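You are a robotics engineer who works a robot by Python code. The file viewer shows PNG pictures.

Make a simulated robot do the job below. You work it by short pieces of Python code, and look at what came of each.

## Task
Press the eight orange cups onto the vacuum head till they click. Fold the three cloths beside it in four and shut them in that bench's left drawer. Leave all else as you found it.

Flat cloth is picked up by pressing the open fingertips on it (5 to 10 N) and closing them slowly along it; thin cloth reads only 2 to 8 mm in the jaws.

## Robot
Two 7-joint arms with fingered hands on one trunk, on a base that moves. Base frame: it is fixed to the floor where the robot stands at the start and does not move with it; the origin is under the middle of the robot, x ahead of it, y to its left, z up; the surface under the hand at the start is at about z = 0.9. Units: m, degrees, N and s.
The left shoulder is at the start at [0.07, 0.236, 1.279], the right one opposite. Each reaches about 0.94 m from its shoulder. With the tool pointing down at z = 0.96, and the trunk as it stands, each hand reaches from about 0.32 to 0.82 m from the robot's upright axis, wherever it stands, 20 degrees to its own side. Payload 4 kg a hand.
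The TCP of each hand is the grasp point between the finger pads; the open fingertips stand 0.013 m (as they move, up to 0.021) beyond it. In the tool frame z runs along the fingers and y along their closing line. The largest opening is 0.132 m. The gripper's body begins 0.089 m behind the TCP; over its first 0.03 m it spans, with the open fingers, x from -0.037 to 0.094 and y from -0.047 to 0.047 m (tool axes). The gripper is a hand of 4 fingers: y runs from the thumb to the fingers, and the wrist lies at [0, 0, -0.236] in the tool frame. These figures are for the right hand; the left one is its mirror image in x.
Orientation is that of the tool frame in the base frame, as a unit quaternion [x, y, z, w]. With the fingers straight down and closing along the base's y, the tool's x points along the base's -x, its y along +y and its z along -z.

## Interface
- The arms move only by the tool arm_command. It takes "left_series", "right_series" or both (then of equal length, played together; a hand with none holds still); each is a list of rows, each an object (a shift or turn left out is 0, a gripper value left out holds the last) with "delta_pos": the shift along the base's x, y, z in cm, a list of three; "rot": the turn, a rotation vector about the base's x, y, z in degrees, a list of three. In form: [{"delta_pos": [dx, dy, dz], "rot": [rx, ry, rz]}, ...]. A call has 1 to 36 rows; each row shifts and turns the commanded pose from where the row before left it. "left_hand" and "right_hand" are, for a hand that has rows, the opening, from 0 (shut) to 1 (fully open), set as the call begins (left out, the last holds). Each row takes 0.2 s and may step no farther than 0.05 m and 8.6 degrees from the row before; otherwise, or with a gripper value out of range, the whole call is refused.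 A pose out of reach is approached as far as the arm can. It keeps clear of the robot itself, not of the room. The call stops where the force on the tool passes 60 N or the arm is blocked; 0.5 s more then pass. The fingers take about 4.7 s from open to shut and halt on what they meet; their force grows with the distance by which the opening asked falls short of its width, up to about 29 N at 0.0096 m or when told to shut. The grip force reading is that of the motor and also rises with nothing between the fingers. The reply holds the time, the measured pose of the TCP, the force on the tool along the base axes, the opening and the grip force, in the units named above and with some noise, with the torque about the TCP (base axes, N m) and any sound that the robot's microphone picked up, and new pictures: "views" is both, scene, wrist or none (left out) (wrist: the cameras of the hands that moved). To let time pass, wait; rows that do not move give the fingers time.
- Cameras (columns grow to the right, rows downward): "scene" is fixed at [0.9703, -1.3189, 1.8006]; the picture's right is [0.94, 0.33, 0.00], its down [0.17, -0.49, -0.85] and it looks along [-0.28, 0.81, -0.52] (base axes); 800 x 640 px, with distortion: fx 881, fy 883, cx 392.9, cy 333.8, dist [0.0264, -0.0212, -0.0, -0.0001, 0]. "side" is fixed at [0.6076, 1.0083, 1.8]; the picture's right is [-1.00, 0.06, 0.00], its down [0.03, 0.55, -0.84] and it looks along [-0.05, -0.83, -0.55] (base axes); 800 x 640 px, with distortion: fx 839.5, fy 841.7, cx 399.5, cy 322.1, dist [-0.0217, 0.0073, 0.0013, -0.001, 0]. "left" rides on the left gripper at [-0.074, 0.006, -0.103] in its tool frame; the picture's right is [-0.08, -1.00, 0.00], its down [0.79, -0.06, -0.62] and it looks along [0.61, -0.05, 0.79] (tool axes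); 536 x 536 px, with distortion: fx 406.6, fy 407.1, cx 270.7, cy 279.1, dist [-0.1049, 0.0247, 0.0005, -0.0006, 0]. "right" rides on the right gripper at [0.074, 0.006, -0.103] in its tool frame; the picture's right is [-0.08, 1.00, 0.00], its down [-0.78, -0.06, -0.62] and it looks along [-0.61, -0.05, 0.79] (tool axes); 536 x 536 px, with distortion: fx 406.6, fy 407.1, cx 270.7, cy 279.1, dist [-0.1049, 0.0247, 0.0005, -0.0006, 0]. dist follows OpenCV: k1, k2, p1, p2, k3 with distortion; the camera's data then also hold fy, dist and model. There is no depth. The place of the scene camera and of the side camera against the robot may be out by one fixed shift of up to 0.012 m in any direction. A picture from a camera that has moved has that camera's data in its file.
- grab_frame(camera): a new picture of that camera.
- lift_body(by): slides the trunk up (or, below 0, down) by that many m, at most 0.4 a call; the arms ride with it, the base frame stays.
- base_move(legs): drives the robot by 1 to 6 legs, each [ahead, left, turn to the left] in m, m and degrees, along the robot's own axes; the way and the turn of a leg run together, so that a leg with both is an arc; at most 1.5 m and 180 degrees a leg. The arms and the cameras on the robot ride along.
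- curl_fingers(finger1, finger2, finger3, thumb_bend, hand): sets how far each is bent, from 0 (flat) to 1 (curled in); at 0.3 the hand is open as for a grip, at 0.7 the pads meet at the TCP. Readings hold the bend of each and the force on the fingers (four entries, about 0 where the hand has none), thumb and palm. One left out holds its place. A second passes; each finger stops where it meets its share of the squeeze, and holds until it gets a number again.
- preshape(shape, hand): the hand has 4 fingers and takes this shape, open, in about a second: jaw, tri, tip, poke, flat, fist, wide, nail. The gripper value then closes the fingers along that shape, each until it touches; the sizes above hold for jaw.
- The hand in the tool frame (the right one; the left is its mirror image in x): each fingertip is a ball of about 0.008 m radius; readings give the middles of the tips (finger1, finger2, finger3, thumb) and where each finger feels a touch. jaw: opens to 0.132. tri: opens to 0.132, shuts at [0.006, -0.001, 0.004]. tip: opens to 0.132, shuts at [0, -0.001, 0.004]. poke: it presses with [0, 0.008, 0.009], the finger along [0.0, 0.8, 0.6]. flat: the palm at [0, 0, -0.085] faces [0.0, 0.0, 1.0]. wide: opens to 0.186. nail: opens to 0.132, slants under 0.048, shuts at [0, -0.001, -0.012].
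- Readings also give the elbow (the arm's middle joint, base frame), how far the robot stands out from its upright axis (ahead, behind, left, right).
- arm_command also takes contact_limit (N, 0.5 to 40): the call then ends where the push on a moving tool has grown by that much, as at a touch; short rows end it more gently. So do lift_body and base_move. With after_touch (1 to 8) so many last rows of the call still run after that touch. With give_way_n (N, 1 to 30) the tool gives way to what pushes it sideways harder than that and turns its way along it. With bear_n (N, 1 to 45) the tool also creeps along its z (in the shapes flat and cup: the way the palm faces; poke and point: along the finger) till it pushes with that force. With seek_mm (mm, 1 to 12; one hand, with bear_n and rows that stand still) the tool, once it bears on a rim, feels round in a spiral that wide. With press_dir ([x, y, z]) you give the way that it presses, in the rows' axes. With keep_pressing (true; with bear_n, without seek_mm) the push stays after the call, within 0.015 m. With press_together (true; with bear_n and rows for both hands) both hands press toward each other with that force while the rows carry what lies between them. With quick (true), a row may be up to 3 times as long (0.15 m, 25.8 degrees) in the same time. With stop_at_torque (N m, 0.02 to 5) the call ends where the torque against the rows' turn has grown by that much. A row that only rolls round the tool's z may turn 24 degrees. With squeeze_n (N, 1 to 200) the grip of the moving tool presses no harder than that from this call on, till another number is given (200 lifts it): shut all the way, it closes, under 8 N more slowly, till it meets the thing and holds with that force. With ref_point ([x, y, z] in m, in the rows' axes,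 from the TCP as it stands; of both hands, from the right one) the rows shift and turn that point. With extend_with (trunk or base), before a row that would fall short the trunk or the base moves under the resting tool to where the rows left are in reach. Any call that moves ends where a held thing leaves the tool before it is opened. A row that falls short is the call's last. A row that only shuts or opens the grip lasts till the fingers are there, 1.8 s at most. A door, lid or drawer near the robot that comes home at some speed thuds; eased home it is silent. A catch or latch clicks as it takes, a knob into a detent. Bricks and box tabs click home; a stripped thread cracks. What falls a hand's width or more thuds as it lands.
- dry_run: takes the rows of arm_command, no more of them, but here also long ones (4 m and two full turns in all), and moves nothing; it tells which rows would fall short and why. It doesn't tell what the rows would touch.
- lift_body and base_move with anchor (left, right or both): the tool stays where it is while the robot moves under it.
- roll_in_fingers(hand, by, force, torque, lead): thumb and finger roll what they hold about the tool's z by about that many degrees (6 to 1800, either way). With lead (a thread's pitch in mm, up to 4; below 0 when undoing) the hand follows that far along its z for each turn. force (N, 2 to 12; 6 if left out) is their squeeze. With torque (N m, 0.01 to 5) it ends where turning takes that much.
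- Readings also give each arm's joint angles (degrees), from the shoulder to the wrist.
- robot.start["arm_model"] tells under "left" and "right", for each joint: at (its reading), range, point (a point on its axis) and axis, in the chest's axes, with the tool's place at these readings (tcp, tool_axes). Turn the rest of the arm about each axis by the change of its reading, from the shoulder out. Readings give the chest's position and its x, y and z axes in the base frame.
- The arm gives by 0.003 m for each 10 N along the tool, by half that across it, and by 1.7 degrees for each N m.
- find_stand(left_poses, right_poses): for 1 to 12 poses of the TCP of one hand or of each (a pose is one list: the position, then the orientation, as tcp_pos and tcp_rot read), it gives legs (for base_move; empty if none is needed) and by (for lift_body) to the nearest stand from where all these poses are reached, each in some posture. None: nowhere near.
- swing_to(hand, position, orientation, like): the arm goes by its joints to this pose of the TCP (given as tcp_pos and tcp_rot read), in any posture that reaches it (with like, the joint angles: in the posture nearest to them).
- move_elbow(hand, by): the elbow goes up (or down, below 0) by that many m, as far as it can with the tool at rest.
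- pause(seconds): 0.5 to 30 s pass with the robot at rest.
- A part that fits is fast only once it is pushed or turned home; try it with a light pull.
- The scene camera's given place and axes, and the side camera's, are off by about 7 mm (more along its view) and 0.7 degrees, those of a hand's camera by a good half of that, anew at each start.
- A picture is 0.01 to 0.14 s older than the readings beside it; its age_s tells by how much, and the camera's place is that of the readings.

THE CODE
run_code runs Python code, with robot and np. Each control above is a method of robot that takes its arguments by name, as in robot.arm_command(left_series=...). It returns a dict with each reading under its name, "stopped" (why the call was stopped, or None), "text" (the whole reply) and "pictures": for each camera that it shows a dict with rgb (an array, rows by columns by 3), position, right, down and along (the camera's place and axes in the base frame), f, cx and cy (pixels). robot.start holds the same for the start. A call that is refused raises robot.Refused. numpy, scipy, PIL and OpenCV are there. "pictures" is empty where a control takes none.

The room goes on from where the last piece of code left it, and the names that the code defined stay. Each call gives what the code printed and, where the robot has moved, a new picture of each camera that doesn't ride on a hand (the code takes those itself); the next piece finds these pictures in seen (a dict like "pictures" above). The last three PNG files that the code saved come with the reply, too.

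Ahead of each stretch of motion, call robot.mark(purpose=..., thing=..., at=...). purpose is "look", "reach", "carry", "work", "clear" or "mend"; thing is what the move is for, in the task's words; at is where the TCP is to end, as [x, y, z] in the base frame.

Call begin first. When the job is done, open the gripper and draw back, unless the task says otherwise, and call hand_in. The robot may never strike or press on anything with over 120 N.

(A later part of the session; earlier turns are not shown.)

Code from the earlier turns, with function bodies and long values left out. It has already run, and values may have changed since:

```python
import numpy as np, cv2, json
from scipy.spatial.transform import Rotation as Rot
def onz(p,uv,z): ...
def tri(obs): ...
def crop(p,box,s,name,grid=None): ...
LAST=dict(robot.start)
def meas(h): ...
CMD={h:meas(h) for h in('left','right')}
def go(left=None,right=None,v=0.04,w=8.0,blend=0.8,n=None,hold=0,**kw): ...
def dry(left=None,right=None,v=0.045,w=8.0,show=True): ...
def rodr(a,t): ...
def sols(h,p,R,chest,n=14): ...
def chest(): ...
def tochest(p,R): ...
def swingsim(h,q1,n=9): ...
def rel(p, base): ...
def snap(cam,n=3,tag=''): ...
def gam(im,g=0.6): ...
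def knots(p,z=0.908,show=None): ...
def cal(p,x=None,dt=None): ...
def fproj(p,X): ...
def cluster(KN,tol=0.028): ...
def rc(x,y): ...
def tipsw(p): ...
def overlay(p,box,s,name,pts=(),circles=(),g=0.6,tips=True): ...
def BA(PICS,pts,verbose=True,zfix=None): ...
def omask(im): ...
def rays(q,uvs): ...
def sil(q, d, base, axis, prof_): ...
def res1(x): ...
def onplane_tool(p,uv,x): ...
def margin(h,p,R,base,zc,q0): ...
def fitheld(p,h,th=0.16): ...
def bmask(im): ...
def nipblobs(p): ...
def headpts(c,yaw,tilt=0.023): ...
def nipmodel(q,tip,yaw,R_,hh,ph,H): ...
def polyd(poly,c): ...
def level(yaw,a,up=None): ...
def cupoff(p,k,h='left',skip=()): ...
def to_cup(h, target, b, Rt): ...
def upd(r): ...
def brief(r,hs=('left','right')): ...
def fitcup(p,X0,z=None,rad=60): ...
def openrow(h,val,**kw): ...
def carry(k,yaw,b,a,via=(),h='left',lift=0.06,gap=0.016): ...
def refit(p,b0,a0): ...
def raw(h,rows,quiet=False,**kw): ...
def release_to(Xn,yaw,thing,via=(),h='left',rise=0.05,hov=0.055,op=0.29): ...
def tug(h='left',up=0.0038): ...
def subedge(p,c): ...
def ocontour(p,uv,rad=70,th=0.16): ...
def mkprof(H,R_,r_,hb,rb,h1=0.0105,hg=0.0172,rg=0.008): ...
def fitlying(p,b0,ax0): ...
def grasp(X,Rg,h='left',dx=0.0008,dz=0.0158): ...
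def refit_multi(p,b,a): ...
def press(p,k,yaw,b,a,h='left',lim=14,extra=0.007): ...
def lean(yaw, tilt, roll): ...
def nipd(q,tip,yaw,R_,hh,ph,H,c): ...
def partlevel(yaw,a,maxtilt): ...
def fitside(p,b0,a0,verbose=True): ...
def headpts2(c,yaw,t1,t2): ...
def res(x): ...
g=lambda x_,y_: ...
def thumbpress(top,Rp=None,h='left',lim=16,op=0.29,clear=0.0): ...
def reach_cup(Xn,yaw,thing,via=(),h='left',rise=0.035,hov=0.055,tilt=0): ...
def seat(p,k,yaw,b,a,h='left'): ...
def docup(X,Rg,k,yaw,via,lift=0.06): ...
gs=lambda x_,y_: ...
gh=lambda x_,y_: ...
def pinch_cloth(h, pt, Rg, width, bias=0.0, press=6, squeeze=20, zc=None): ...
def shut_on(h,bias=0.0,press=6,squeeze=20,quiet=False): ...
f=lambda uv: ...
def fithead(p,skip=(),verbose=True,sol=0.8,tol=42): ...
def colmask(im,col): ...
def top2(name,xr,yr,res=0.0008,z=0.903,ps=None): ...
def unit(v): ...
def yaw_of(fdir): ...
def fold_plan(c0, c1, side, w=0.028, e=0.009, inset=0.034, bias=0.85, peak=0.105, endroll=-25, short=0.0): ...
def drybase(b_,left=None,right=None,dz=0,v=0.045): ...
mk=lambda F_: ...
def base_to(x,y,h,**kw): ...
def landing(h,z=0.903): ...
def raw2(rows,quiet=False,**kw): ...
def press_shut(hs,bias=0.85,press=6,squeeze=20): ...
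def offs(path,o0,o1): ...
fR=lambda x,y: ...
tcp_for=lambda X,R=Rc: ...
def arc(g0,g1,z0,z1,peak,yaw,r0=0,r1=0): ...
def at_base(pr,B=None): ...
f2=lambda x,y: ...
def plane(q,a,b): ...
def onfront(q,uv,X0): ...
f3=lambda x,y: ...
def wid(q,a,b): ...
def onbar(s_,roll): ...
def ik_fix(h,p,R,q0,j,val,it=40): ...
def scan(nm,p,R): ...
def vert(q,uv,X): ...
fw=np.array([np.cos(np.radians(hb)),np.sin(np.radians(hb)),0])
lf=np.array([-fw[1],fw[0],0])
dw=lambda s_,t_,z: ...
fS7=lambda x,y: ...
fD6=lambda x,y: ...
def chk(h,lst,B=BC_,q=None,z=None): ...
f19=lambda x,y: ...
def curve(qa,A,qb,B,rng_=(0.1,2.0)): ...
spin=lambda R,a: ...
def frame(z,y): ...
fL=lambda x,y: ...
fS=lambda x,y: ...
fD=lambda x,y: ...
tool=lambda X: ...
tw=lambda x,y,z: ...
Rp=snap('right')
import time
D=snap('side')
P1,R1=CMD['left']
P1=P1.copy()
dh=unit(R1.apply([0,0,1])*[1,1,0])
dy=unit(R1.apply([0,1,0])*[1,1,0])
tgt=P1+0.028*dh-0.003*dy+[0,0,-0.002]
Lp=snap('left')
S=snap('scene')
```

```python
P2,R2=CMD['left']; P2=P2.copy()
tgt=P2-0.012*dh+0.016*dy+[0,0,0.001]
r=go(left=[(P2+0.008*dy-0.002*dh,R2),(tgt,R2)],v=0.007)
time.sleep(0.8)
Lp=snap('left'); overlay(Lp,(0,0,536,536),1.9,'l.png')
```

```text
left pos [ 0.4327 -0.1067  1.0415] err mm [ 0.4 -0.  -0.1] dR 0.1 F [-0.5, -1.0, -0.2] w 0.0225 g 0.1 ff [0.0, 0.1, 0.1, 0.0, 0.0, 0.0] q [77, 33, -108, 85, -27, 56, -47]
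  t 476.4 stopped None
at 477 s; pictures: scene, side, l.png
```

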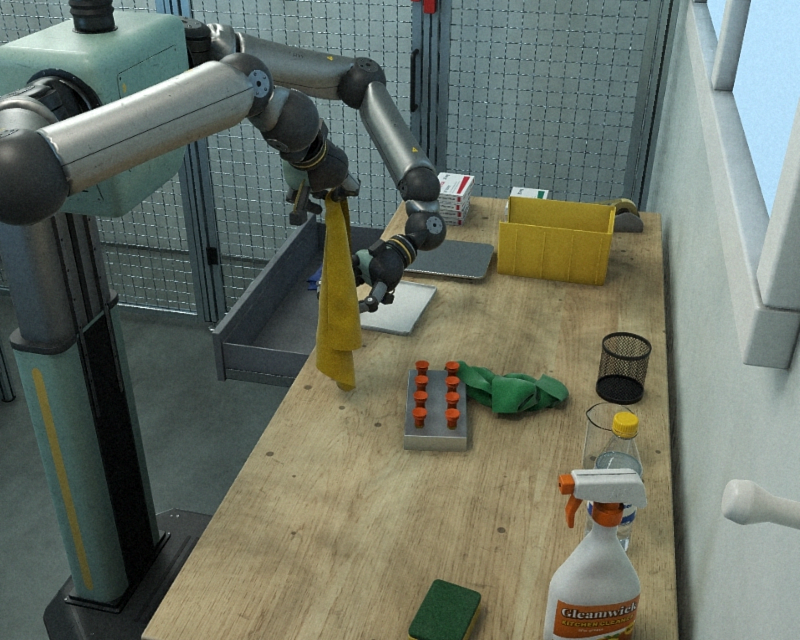

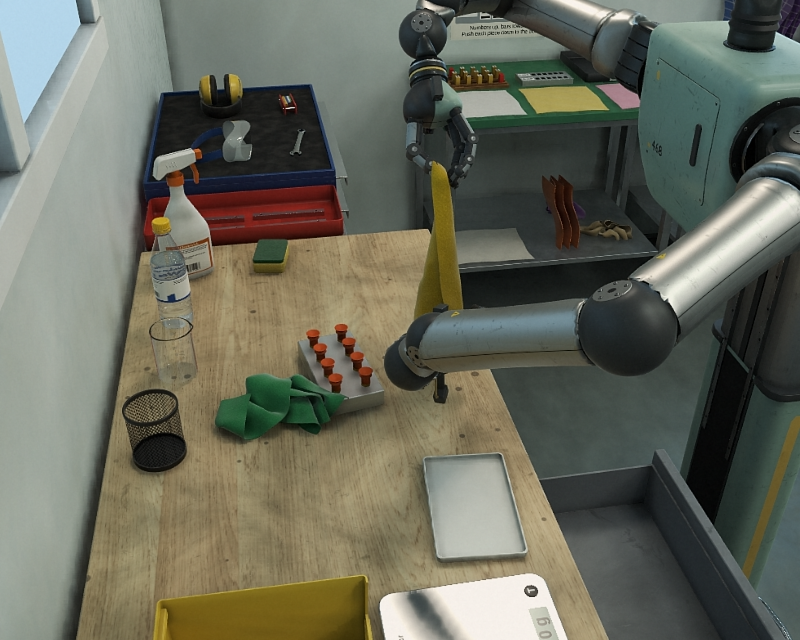

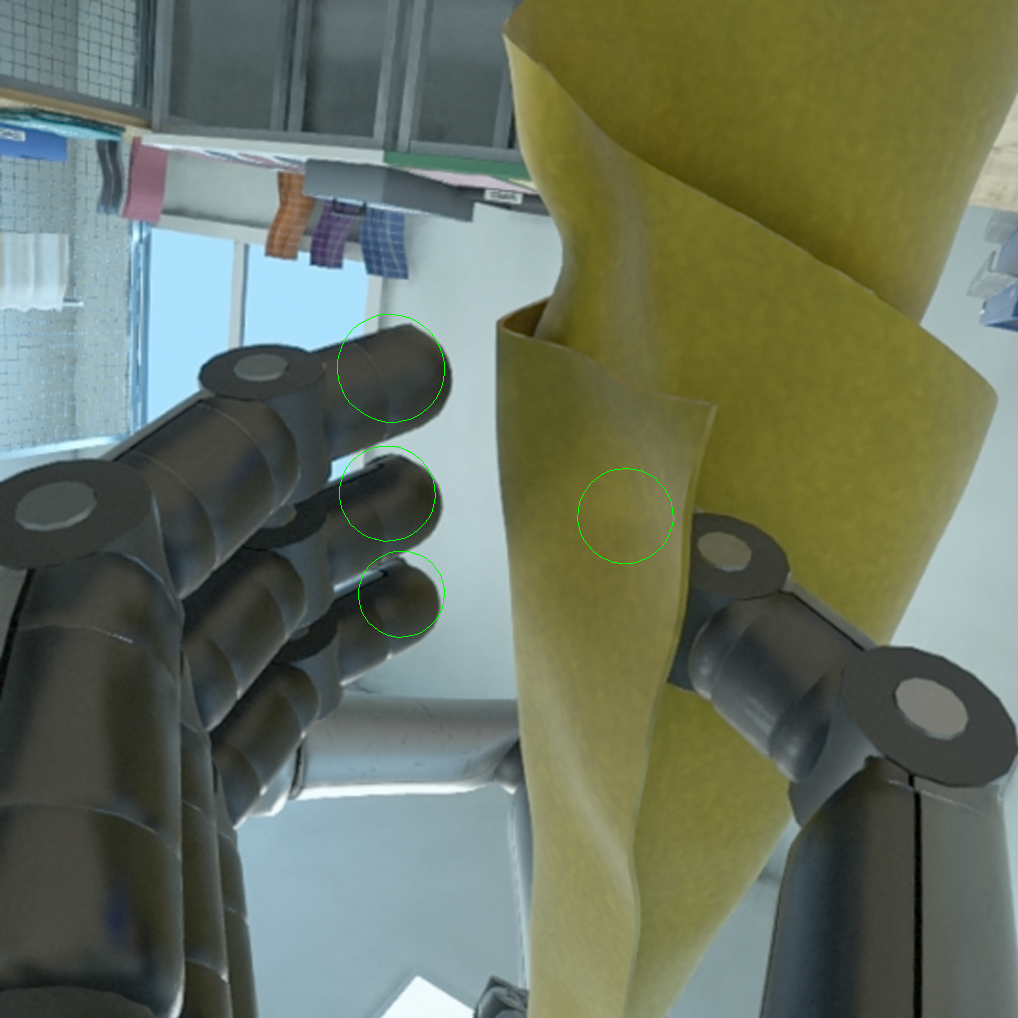

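```python
robot.mark(purpose='work',thing='yellow cloth',at=list(CMD['left'][0]))
r=upd(robot.curl_fingers(hand='left',finger2=0.9))
print(r['text'][:1500])
Lp=snap('left'); overlay(Lp,(0,0,536,536),1.9,'l.png')
```

```text
t: 478.4
left_tcp_pos: [0.4327, -0.1066, 1.0417]
left_tcp_rot: [-0.463, 0.664, -0.29, -0.51]
left_ft_force: [-0.8, -0.8, -0.5]
left_mean force: [-0.7, -0.71, -0.41]
left_moment: [-0.02, 0.01, 0.08]
left_width: 0.0321
left_grip_force: 0.2
left_shape: fingers
left_bend: [0.64, 0.79, 0.63, 0.63]
left_finger forces: [0.0, 0.1, 0.0, 0.1, 0.1, 0.0]
left_fingertips: [[-0.0234, 0.0188, 0.0046], [-0.0002, -0.0077, -0.0073], [0.0228, 0.0182, 0.0051], [0.0, -0.0221, 0.0032]]
left_joint angles: [76.7, 33.3, -108.2, 85.1, -27.1, 56.1, -46.8]
left_elbow: [0.3168, 0.3089, 1.3077]
right_tcp_pos: [0.4653, -0.1704, 1.2737]
right_tcp_rot: [0.687, -0.619, -0.282, -0.257]
right_ft_force: [0.1, 0.1, -0.2]
right_mean force: [0.06, 0.02, -0.16]
right_moment: [-0.02, 0.01, 0.0]
right_width: 0.0207
right_grip_force: 0.1
right_shape: fingers
right_bend: [0.6, 0.68, 0.6, 0.72]
right_finger forces: [0.0, 0.1, 0.1, 0.1, 0.0, 0.0]
right_fingertips: [[0.0233, 0.0242, 0.0057], [0.0002, 0.0082, 0.0094], [-0.0225, 0.0242, 0.005], [-0.0007, -0.0031, 0.0015]]
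right_joint angles: [108.3, 60.5, -91.5, 120.2, -52.6, 32.5, -12.5]
right_elbow: [0.2998, -0.6209, 1.45]
trunk travel left (down, up): [-0.868, 0.072]
robot x, y, heading: [-0.0078, -0.1288, 5.8]
stands out: [0.62, 0.29, 0.48, 0.59]
chest position: [-0.0033, -0.1269, 1.3879]
chest axes: [[0.9952, 0.0981, -0.0036], [-0.0981, 0.9952, 0.0005], [0.0037, -0.0002, 1.0]]
at 479 s; pictures: scene, side, l.png
```

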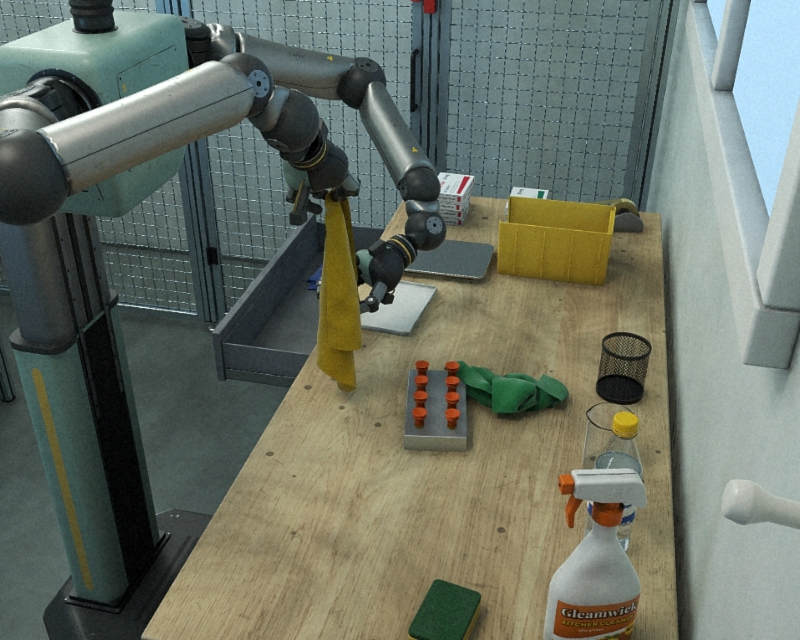

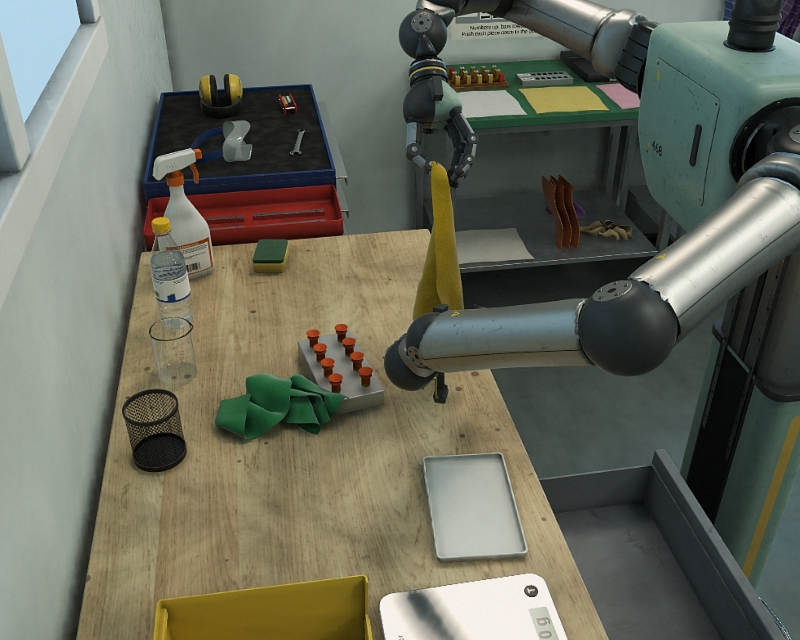

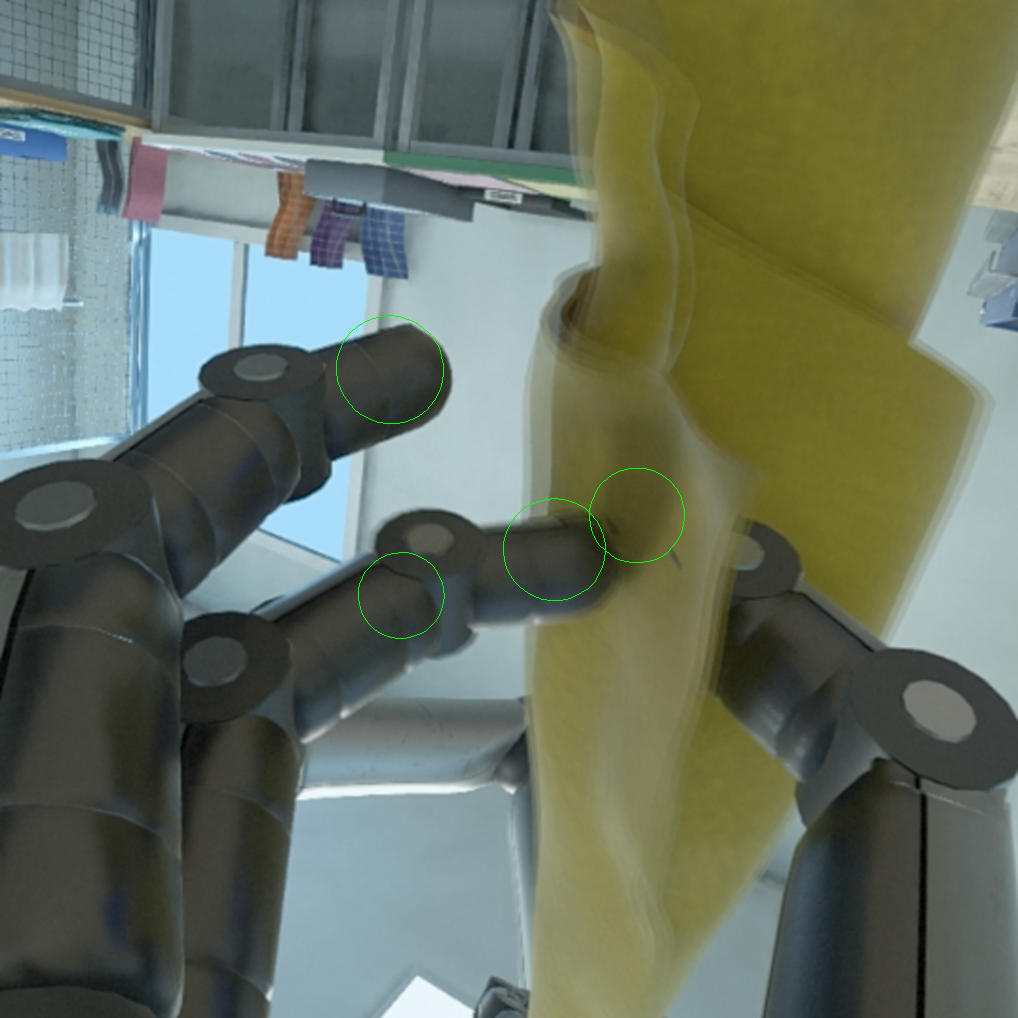

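```python
O_=np.array([0.3657,-0.145,0]); 
def bw(u,v,z): return O_+u*np.array([*fw[:2],0])+v*np.array([*lf[:2],0])+[0,0,z]
print(fw,lf)
PR0,RR0=CMD['right']; PL0,RL0=CMD['left']
PR1=bw(0.075,-0.125,1.215); PL1=bw(0.065,0.113,1.235)
def curtain_path(PL0,RL0,PR0,RR0,PL1,RL1,PR1,RR1,n=6):
    from scipy.spatial.transform import Slerp
    d0=PL0-PR0; d1=PL1-PR1; L=[];Rr=[]
    sl=Slerp([0,1],Rot.concatenate([RL0,RL1])); sr=Slerp([0,1],Rot.concatenate([RR0,RR1]))
    om=np.arccos(unit(d0)@unit(d1))
    for s in np.linspace(0,1,n+1)[1:]:
        d=(np.sin((1-s)*om)*unit(d0)+np.sin(s*om)*unit(d1))/np.sin(om)
        ln=(1-s)*np.linalg.norm(d0)+s*np.linalg.norm(d1)-0.012*np.sin(np.pi*s)
        pr=PR0+(PR1-PR0)*[s,s,s*s]
        Rr.append((pr,sr(s))); L.append((pr+d*ln,sl(s)))
    return L,Rr
Lc,Rc=curtain_path(PL0,RL0,PR0,RR0,PL1,lean(96,20,0),PR1,lean(96,-55,0))
for a,b in zip(Lc,Rc): print(a[0].round(3),b[0].round(3))
r=dry(left=Lc,right=Rc)
```

```text
[0.99470282 0.10279254 0.        ] [-0.10279254  0.99470282  0.        ]
[ 0.426 -0.074  1.067] [ 0.463 -0.185  1.271]
[ 0.422 -0.049  1.097] [ 0.461 -0.201  1.267]
[ 0.418 -0.031  1.13 ] [ 0.459 -0.216  1.258]
[ 0.417 -0.021  1.164] [ 0.457 -0.231  1.247]
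[ 0.417 -0.018  1.199] [ 0.455 -0.246  1.233]
[ 0.419 -0.026  1.235] [ 0.453 -0.262  1.215]
DRY: every row is in reach
left fingertips at the last pose, as now bent (base frame): [[0.397, -0.008, 1.223], [0.429, -0.021, 1.246], [0.402, -0.051, 1.238], [0.442, -0.025, 1.231]]
right fingertips at the last pose, as now bent (base frame): [[0.431, -0.274, 1.193], [0.444, -0.256, 1.21], [0.428, -0.247, 1.231], [0.456, -0.261, 1.215]]
at 480 s; pictures: scene, side
```

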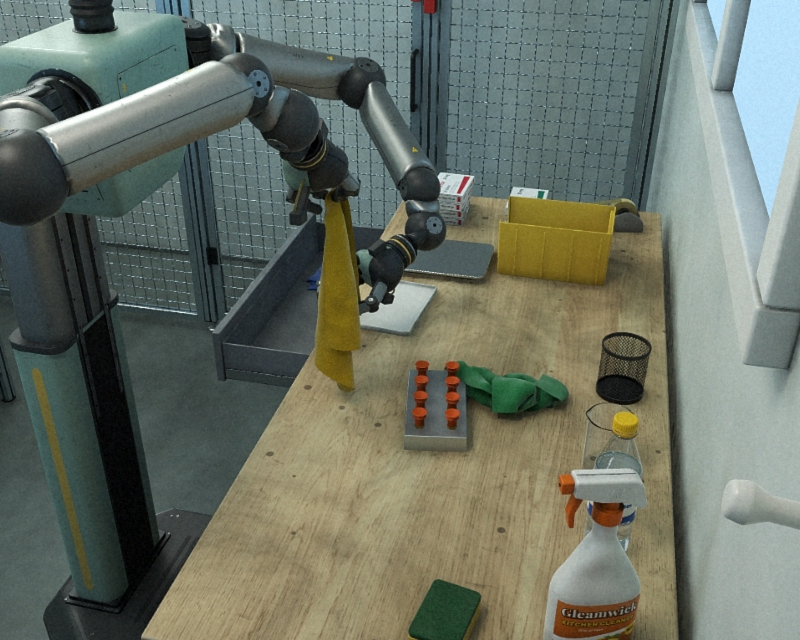

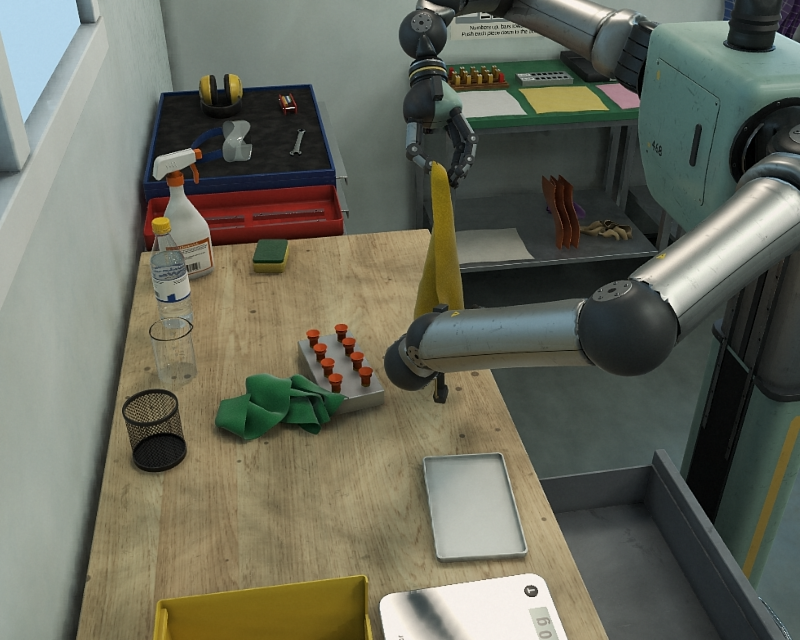

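```python
robot.mark(purpose='work',thing='yellow cloth',at=list(PL1))
r=go(left=Lc,right=Rc,v=0.025,w=6)
time.sleep(1.5)
Lp=snap('left'); overlay(Lp,(0,0,536,536),1.9,'l.png')
Rp=snap('right'); overlay(Rp,(0,0,536,536),1.9,'r.png')
print(LAST['left_fingertips'],LAST['right_fingertips'])
```

```text
left pos [ 0.418  -0.0264  1.2355] err mm [ 0.7  0.5 -0.5] dR 0.2 F [0.2, -0.6, -0.2] w 0.0333 g 0.2 ff [0.0, 0.0, 0.0, 0.0, 0.0, 0.0] q [120, 40, -99, 123, -65, 26, 1]
right pos [ 0.4536 -0.2621  1.2155] err mm [-0.4  0.5 -0.5] dR 0.2 F [-0.1, 0.2, 0.0] w 0.0207 g 0.0 ff [0.0, 0.0, 0.0, 0.0, 0.0, 0.0] q [98, 78, -95, 120, -47, 40, -31]
  t 482.4 stopped None 
[[-0.0234, 0.0188, 0.0046], [0.0, -0.0128, -0.0203], [0.0228, 0.0182, 0.0051], [0.0001, -0.0239, 0.0035]] [[0.0233, 0.0242, 0.0057], [0.0002, 0.0082, 0.0094], [-0.0225, 0.0242, 0.005], [-0.0007, -0.0031, 0.0015]]
at 485 s; pictures: scene, side, l.png, r.png
```

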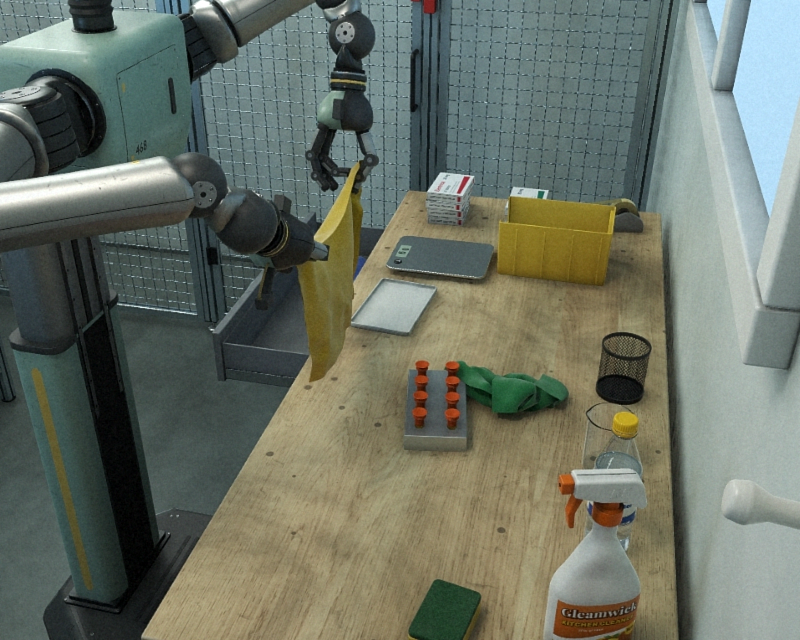

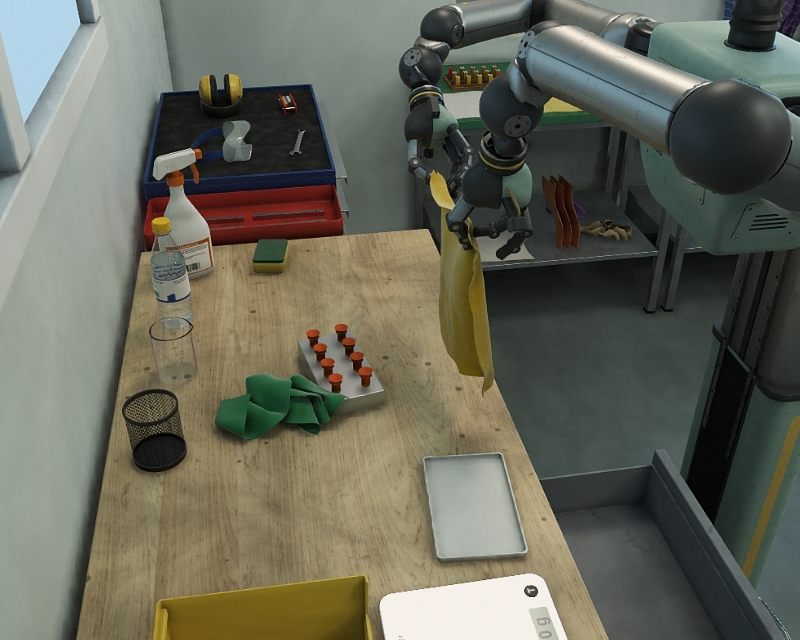

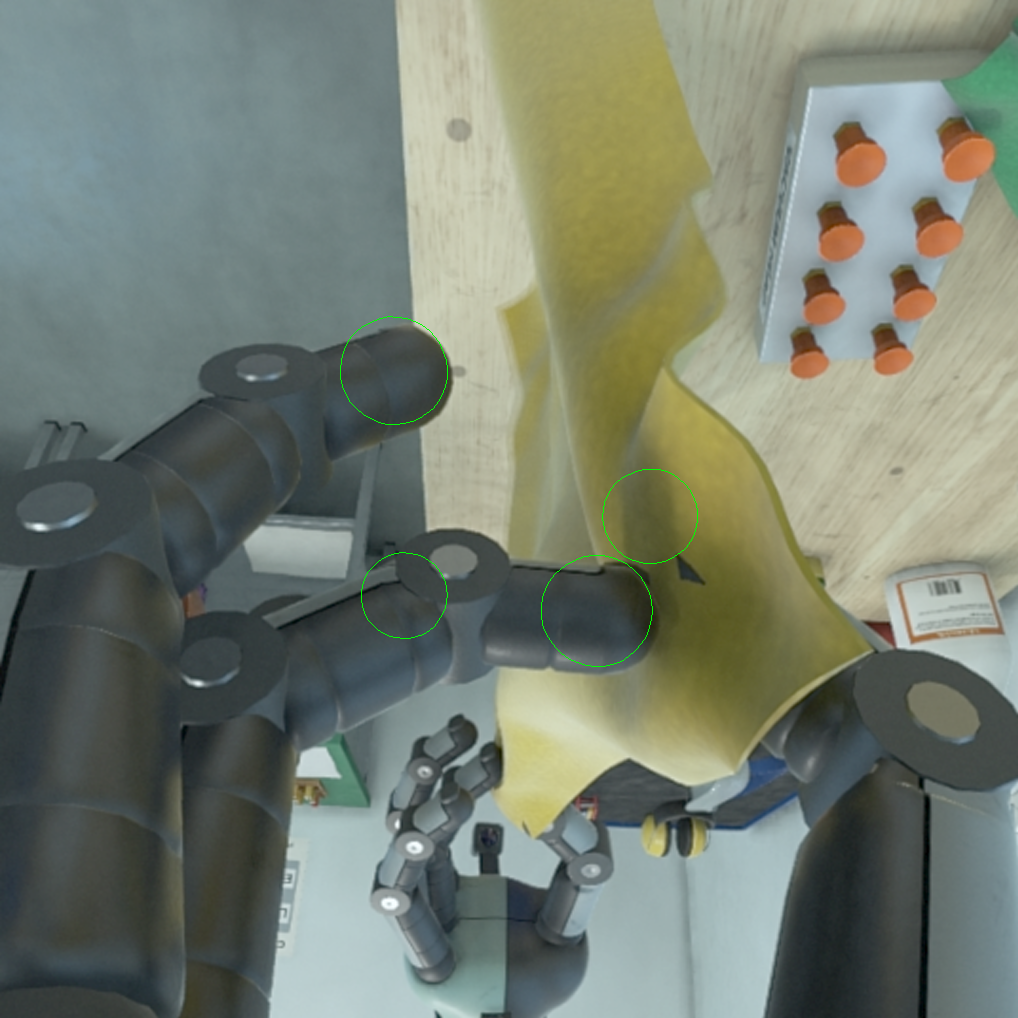

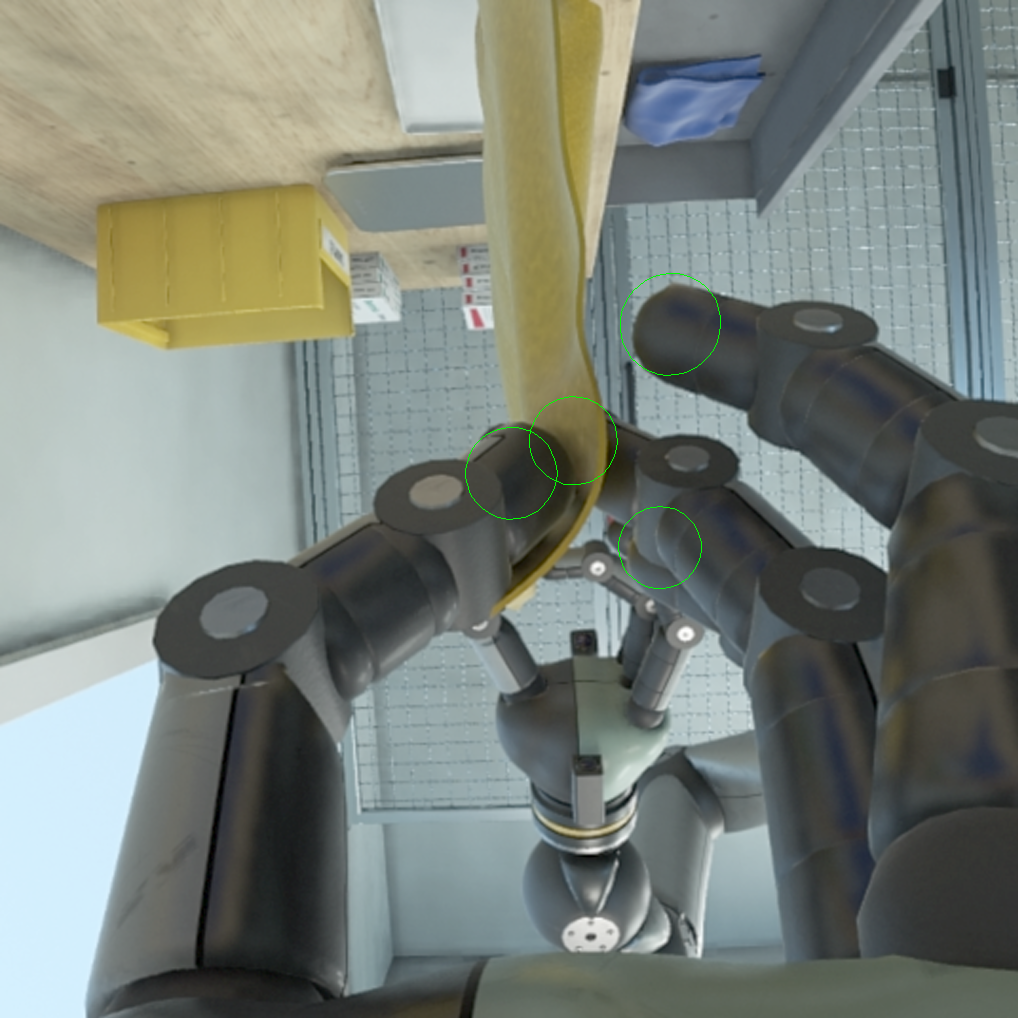

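```python
S=snap('scene',4); D=snap('side',4); Lp=snap('left')
crop(gam(S['rgb'],0.8),(250,140,410,400),4,'s.png',grid=20)
crop(gam(D['rgb'],0.7),(400,150,540,410),4,'d.png',grid=20)
print(LAST['left_fingertips'],LAST['left_bend'])
```

```text
[[-0.0234, 0.0188, 0.0046], [0.0, -0.0128, -0.0203], [0.0228, 0.0182, 0.0051], [0.0001, -0.0239, 0.0035]] [0.64, 0.86, 0.63, 0.62]
at 485 s; pictures: s.png, d.png
```

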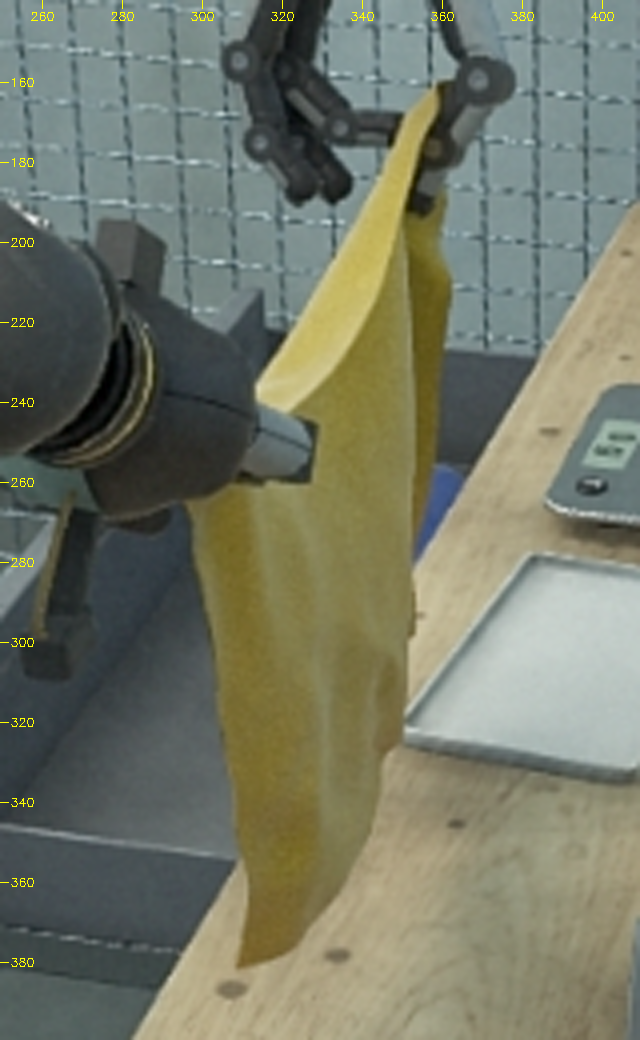

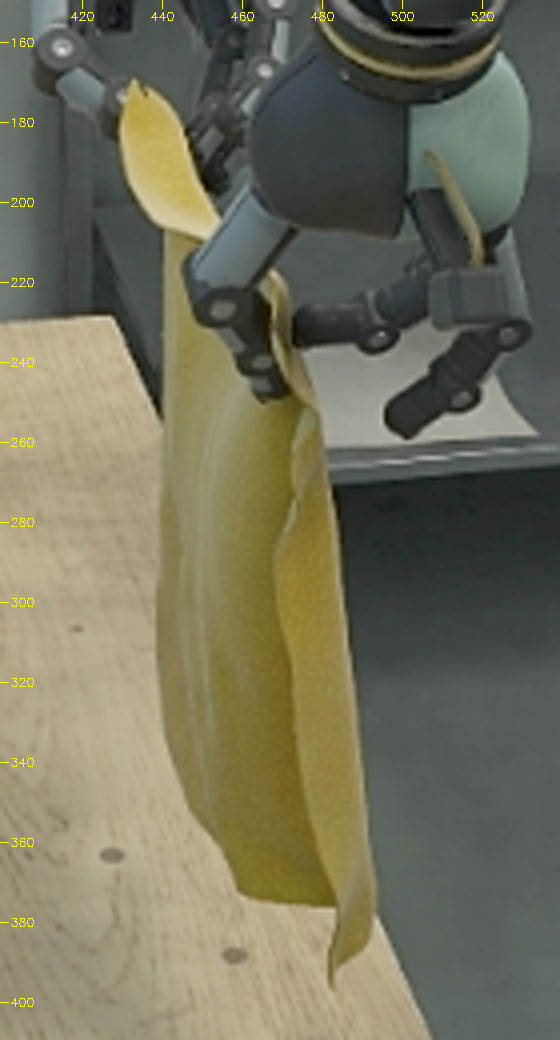

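```python
qs,qd,ql=cal(S),cal(D),cal(Lp)
def toB(X): d=np.array(X)-O_; return np.array([d@fw,d@lf,X[2]]).round(3)
X,e=tri([(qs,(353,298)),(qd,(482.5,396.5))]); print('D',X.round(3),e,toB(X))
X,e=tri([(qs,(309,381)),(ql,(500/1.9,308/1.9))]); print('C',X.round(3),e,toB(X))
X,e=tri([(qd,(433,169.5)),(ql,(537/1.9,836/1.9))]); print('B',X.round(3),e,toB(X))
X,e=tri([(qs,(359,160.5)),(ql,(873/1.9,648/1.9))]); print('A',X.round(3),e,toB(X))
X,e=tri([(qd,(466,216)),(ql,(873/1.9,648/1.9))]); print('A',X.round(3),e,toB(X))
pl=meas('left')[0]+meas('left')[1].apply([0,-0.021,-0.016]); pr=meas('right')[0]+meas('right')[1].apply([0,0.0025,0.0055]); print(toB(pl),toB(pr),np.linalg.norm(pl-pr))
for uv in [(805,85),(760,360)]:
    X=onz(ql,np.array(uv)/1.9,0.932); print('head',toB(X))
for uv in [(400,20),(425,500)]:
    X=onz(ql,np.array(uv)/1.9,0.901); print('edge',toB(X))
```

```text
D [0.414 0.02  0.992] [0.0004, 0.0004] [0.065 0.159 0.992]
C [ 0.435 -0.224  0.964] [0.0022, 0.0022] [ 0.06  -0.086  0.964]
B [ 0.467 -0.264  1.243] [0.0024, 0.0024] [ 0.089 -0.129  1.243]
A [0.444 0.011 1.27 ] [0.0075, 0.0075] [0.094 0.147 1.27 ]
A [0.45  0.01  1.283] [0.0109, 0.0109] [0.1   0.146 1.283]
[0.085 0.118 1.251] [ 0.073 -0.121  1.212] 0.24238714862487068
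head [0.202 0.042 0.932]
head [ 0.239 -0.143  0.932]
edge [0.005 0.042 0.901]
edge [ 0.004 -0.379  0.901]
at 485 s; pictures: none, as the robot has not moved
```

```python
PINCH={'left':np.array([0,-0.021,-0.016]),'right':np.array([0,0.0025,0.0055])}
def pp(h,u,v,z,R): return (bw(u,v,z)-R.apply(PINCH[h]),R)
for tl in (0,-8):
  for u in (0.04,0.02):
    L=[pp('left',u,0.119,1.177,lean(96,tl,0))]; Rr=[pp('right',u,-0.125,1.165,lean(96,-55,0))]
    print(tl,u); r=dry(left=L,right=Rr,show=False); print(r['text'][:300].split('left fingertips')[0])
```

```text
0 0.04
every row is in reach

0 0.02
every row is in reach

-8 0.04
every row is in reach

-8 0.02
every row is in reach
at 485 s; pictures: scene, side
```

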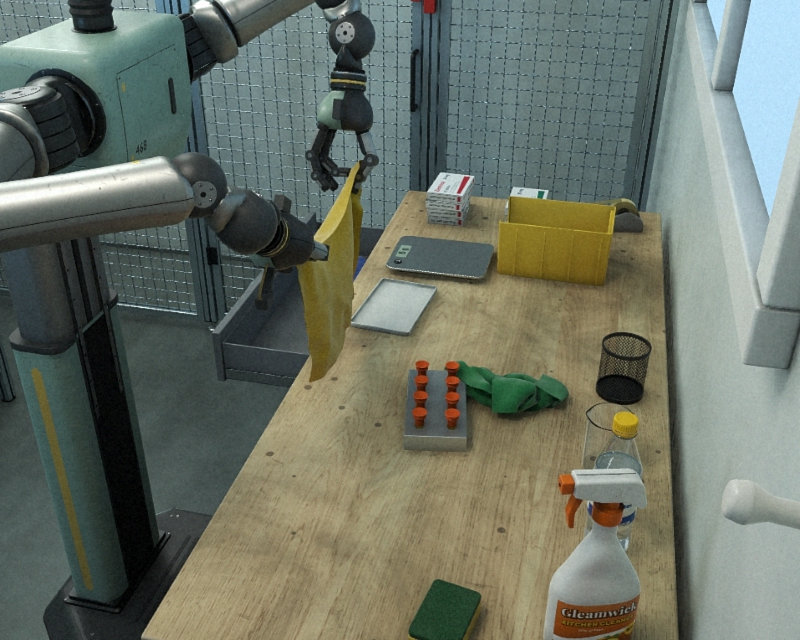

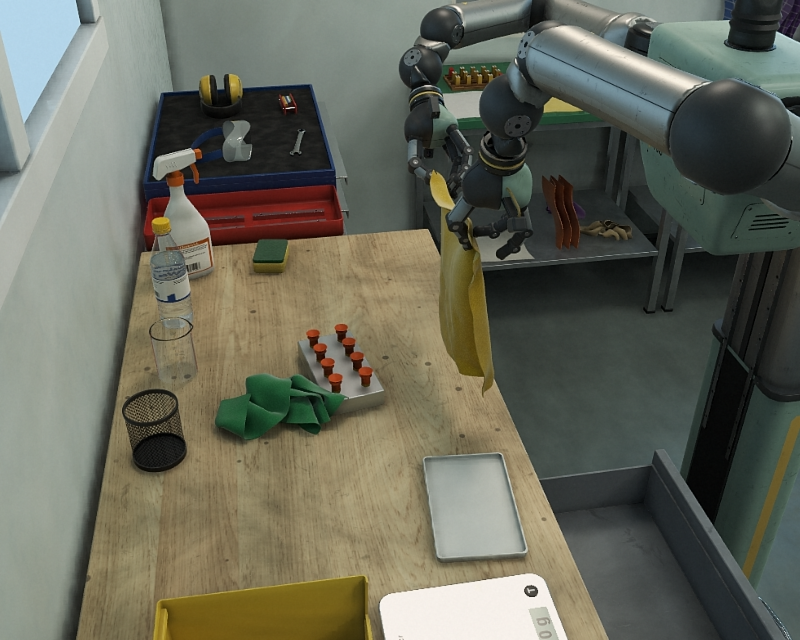

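```python
L=[pp('left',0.04,0.119,1.180,lean(96,-3,0))]; Rr=[pp('right',0.04,-0.125,1.168,lean(96,-55,0))]
robot.mark(purpose='carry',thing='yellow cloth',at=list(L[0][0]))
r=go(left=L,right=Rr,v=0.015,w=4)
time.sleep(1.5)
S=snap('scene',4); D=snap('side',4); Lp=snap('left')
overlay(Lp,(0,0,536,536),1.9,'l.png')
crop(gam(S['rgb'],0.8),(230,160,390,420),4,'s.png',grid=20)
crop(gam(D['rgb'],0.7),(420,170,560,430),4,'d.png',grid=20)
```

```text
left pos [ 0.3723 -0.0244  1.1648] err mm [-0.   0.5 -0.8] dR 0.2 F [0.8, -0.8, 0.6] w 0.0333 g 0.0 ff [0.0, 0.1, 0.0, 0.0, 0.0, 0.0] q [122, 20, -107, 126, -71, 22, 15]
right pos [ 0.4219 -0.2702  1.1712] err mm [-0.6  0.8 -0. ] dR 0.1 F [-0.3, 0.2, 0.4] w 0.0207 g 0.0 ff [0.0, 0.1, 0.0, 0.0, 0.0, 0.1] q [93, 83, -98, 125, -44, 36, -35]
  t 487.1 stopped None
at 487 s; pictures: scene, side, l.png, s.png, d.png
```

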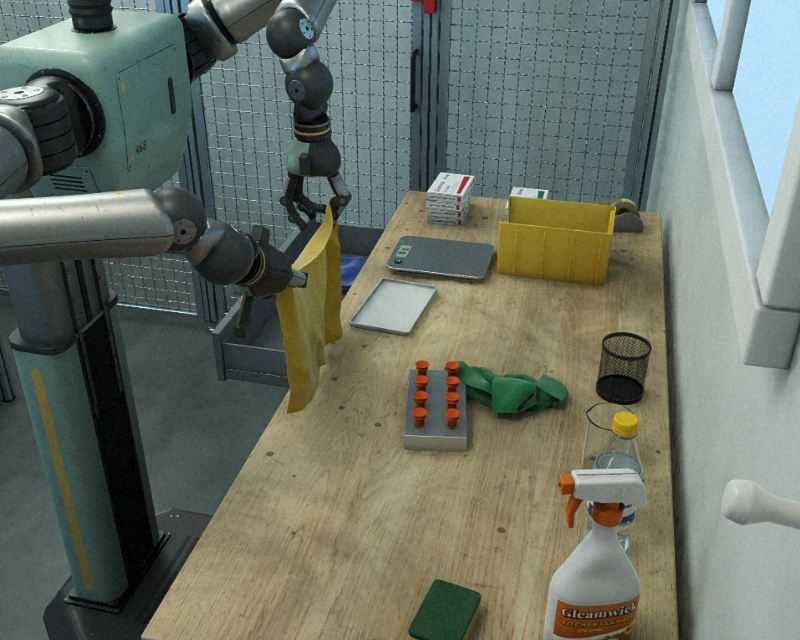

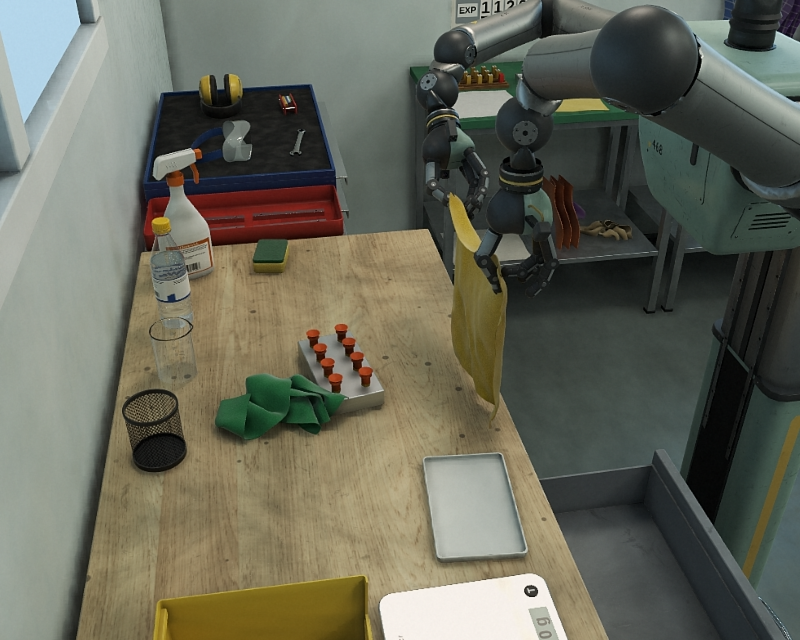

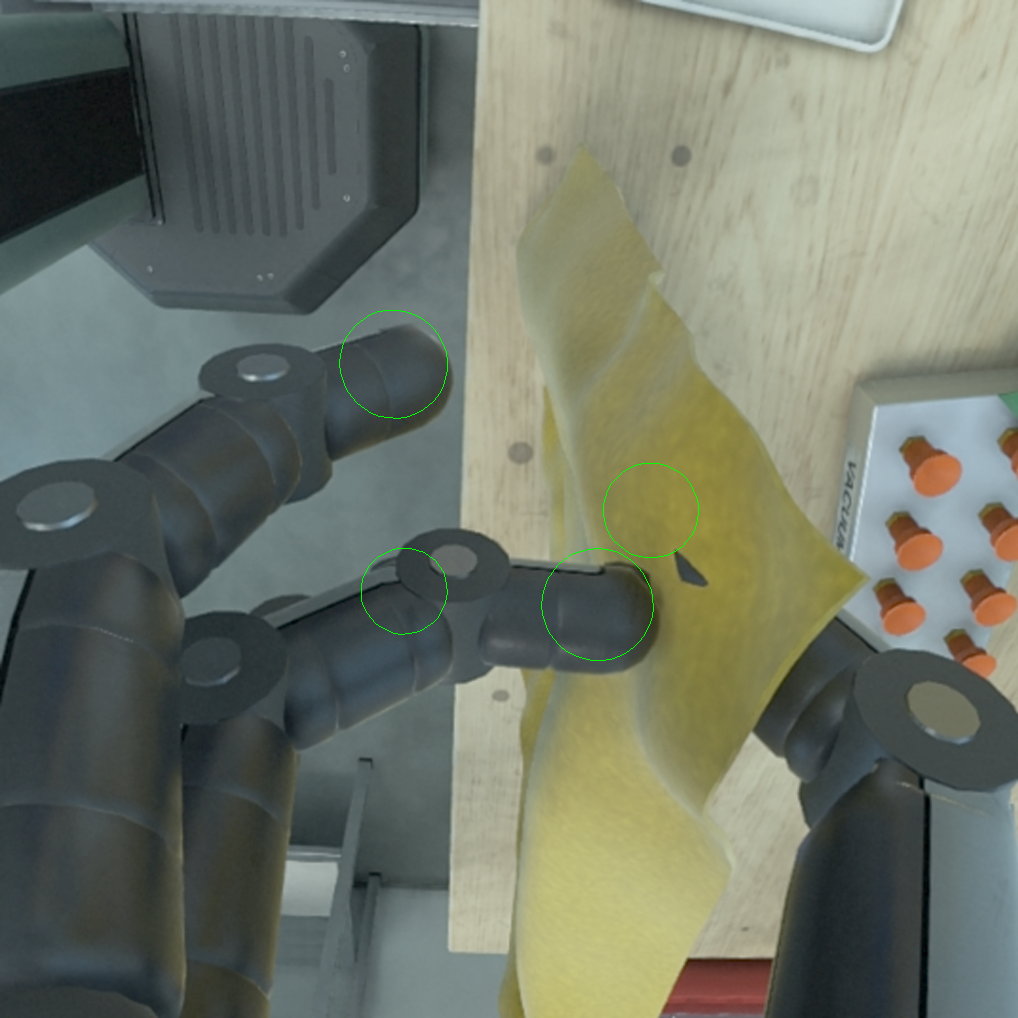

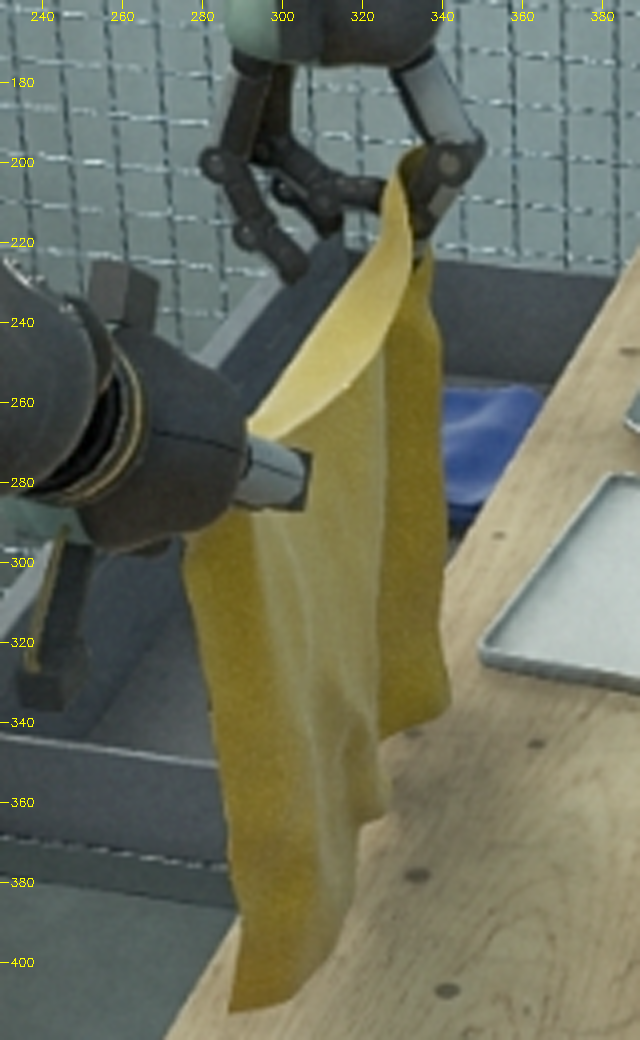

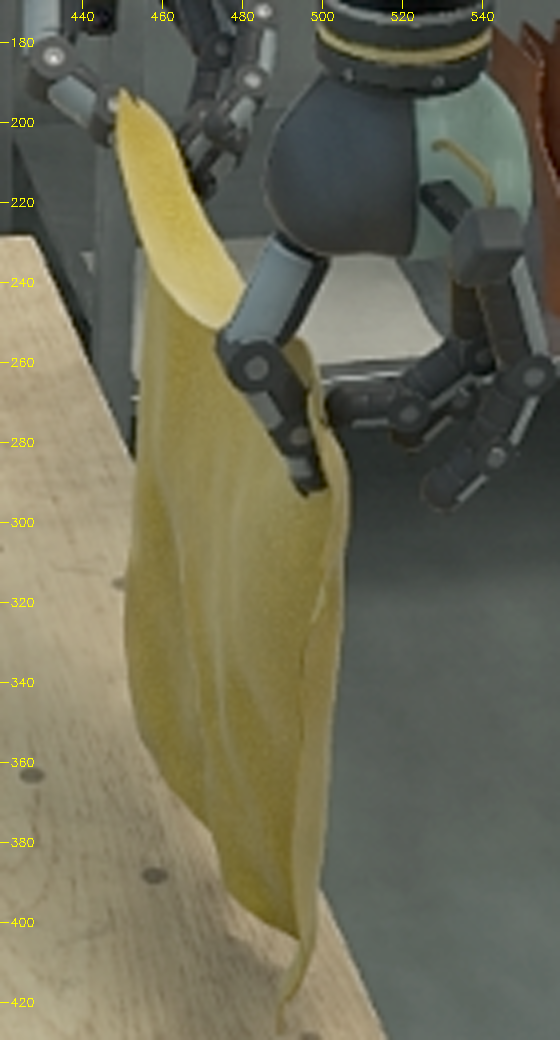

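```python
way=[(0.055,1.162,-3,-55),(0.10,1.132,-3,-54),(0.155,1.09,-3,-52),(0.185,1.06,-3,-50)]
L=[pp('left',u,0.119,z,lean(96,a,0)) for u,z,a,b in way]; Rr=[pp('right',u,-0.125,z-0.012,lean(96,b,0)) for u,z,a,b in way]
r=dry(left=L,right=Rr,show=False); assert 'every row' in r['text'], r['text']
robot.mark(purpose='work',thing='yellow cloth',at=list(L[-1][0]))
r=go(left=L,right=Rr,v=0.016,w=4)
time.sleep(1.0)
S=snap('scene',4); D=snap('side',4); Lp=snap('left')
overlay(Lp,(0,0,536,536),1.9,'l.png')
crop(gam(S['rgb'],0.8),(260,230,460,450),4.5,'s.png',grid=20)
crop(gam(D['rgb'],0.7),(340,230,540,450),4.5,'d.png',grid=20)
```

```text
left pos [ 0.5162 -0.0095  1.0445] err mm [ 0.3  0.5 -0.5] dR 0.2 F [1.2, -0.5, 0.4] w 0.0333 g 0.0 ff [0.1, 0.0, 0.1, 0.0, 0.0, 0.0] q [108, 12, -122, 94, -64, 15, -9]
right pos [ 0.5653 -0.2548  1.0518] err mm [ 0.2  0.5 -0.3] dR 0.3 F [0.0, 0.3, 0.1] w 0.0207 g 0.0 ff [0.0, 0.0, 0.0, 0.1, 0.0, 0.0] q [87, 57, -107, 90, -38, 38, -46]
  t 490.7 stopped None
at 491 s; pictures: scene, side, l.png, s.png, d.png
```

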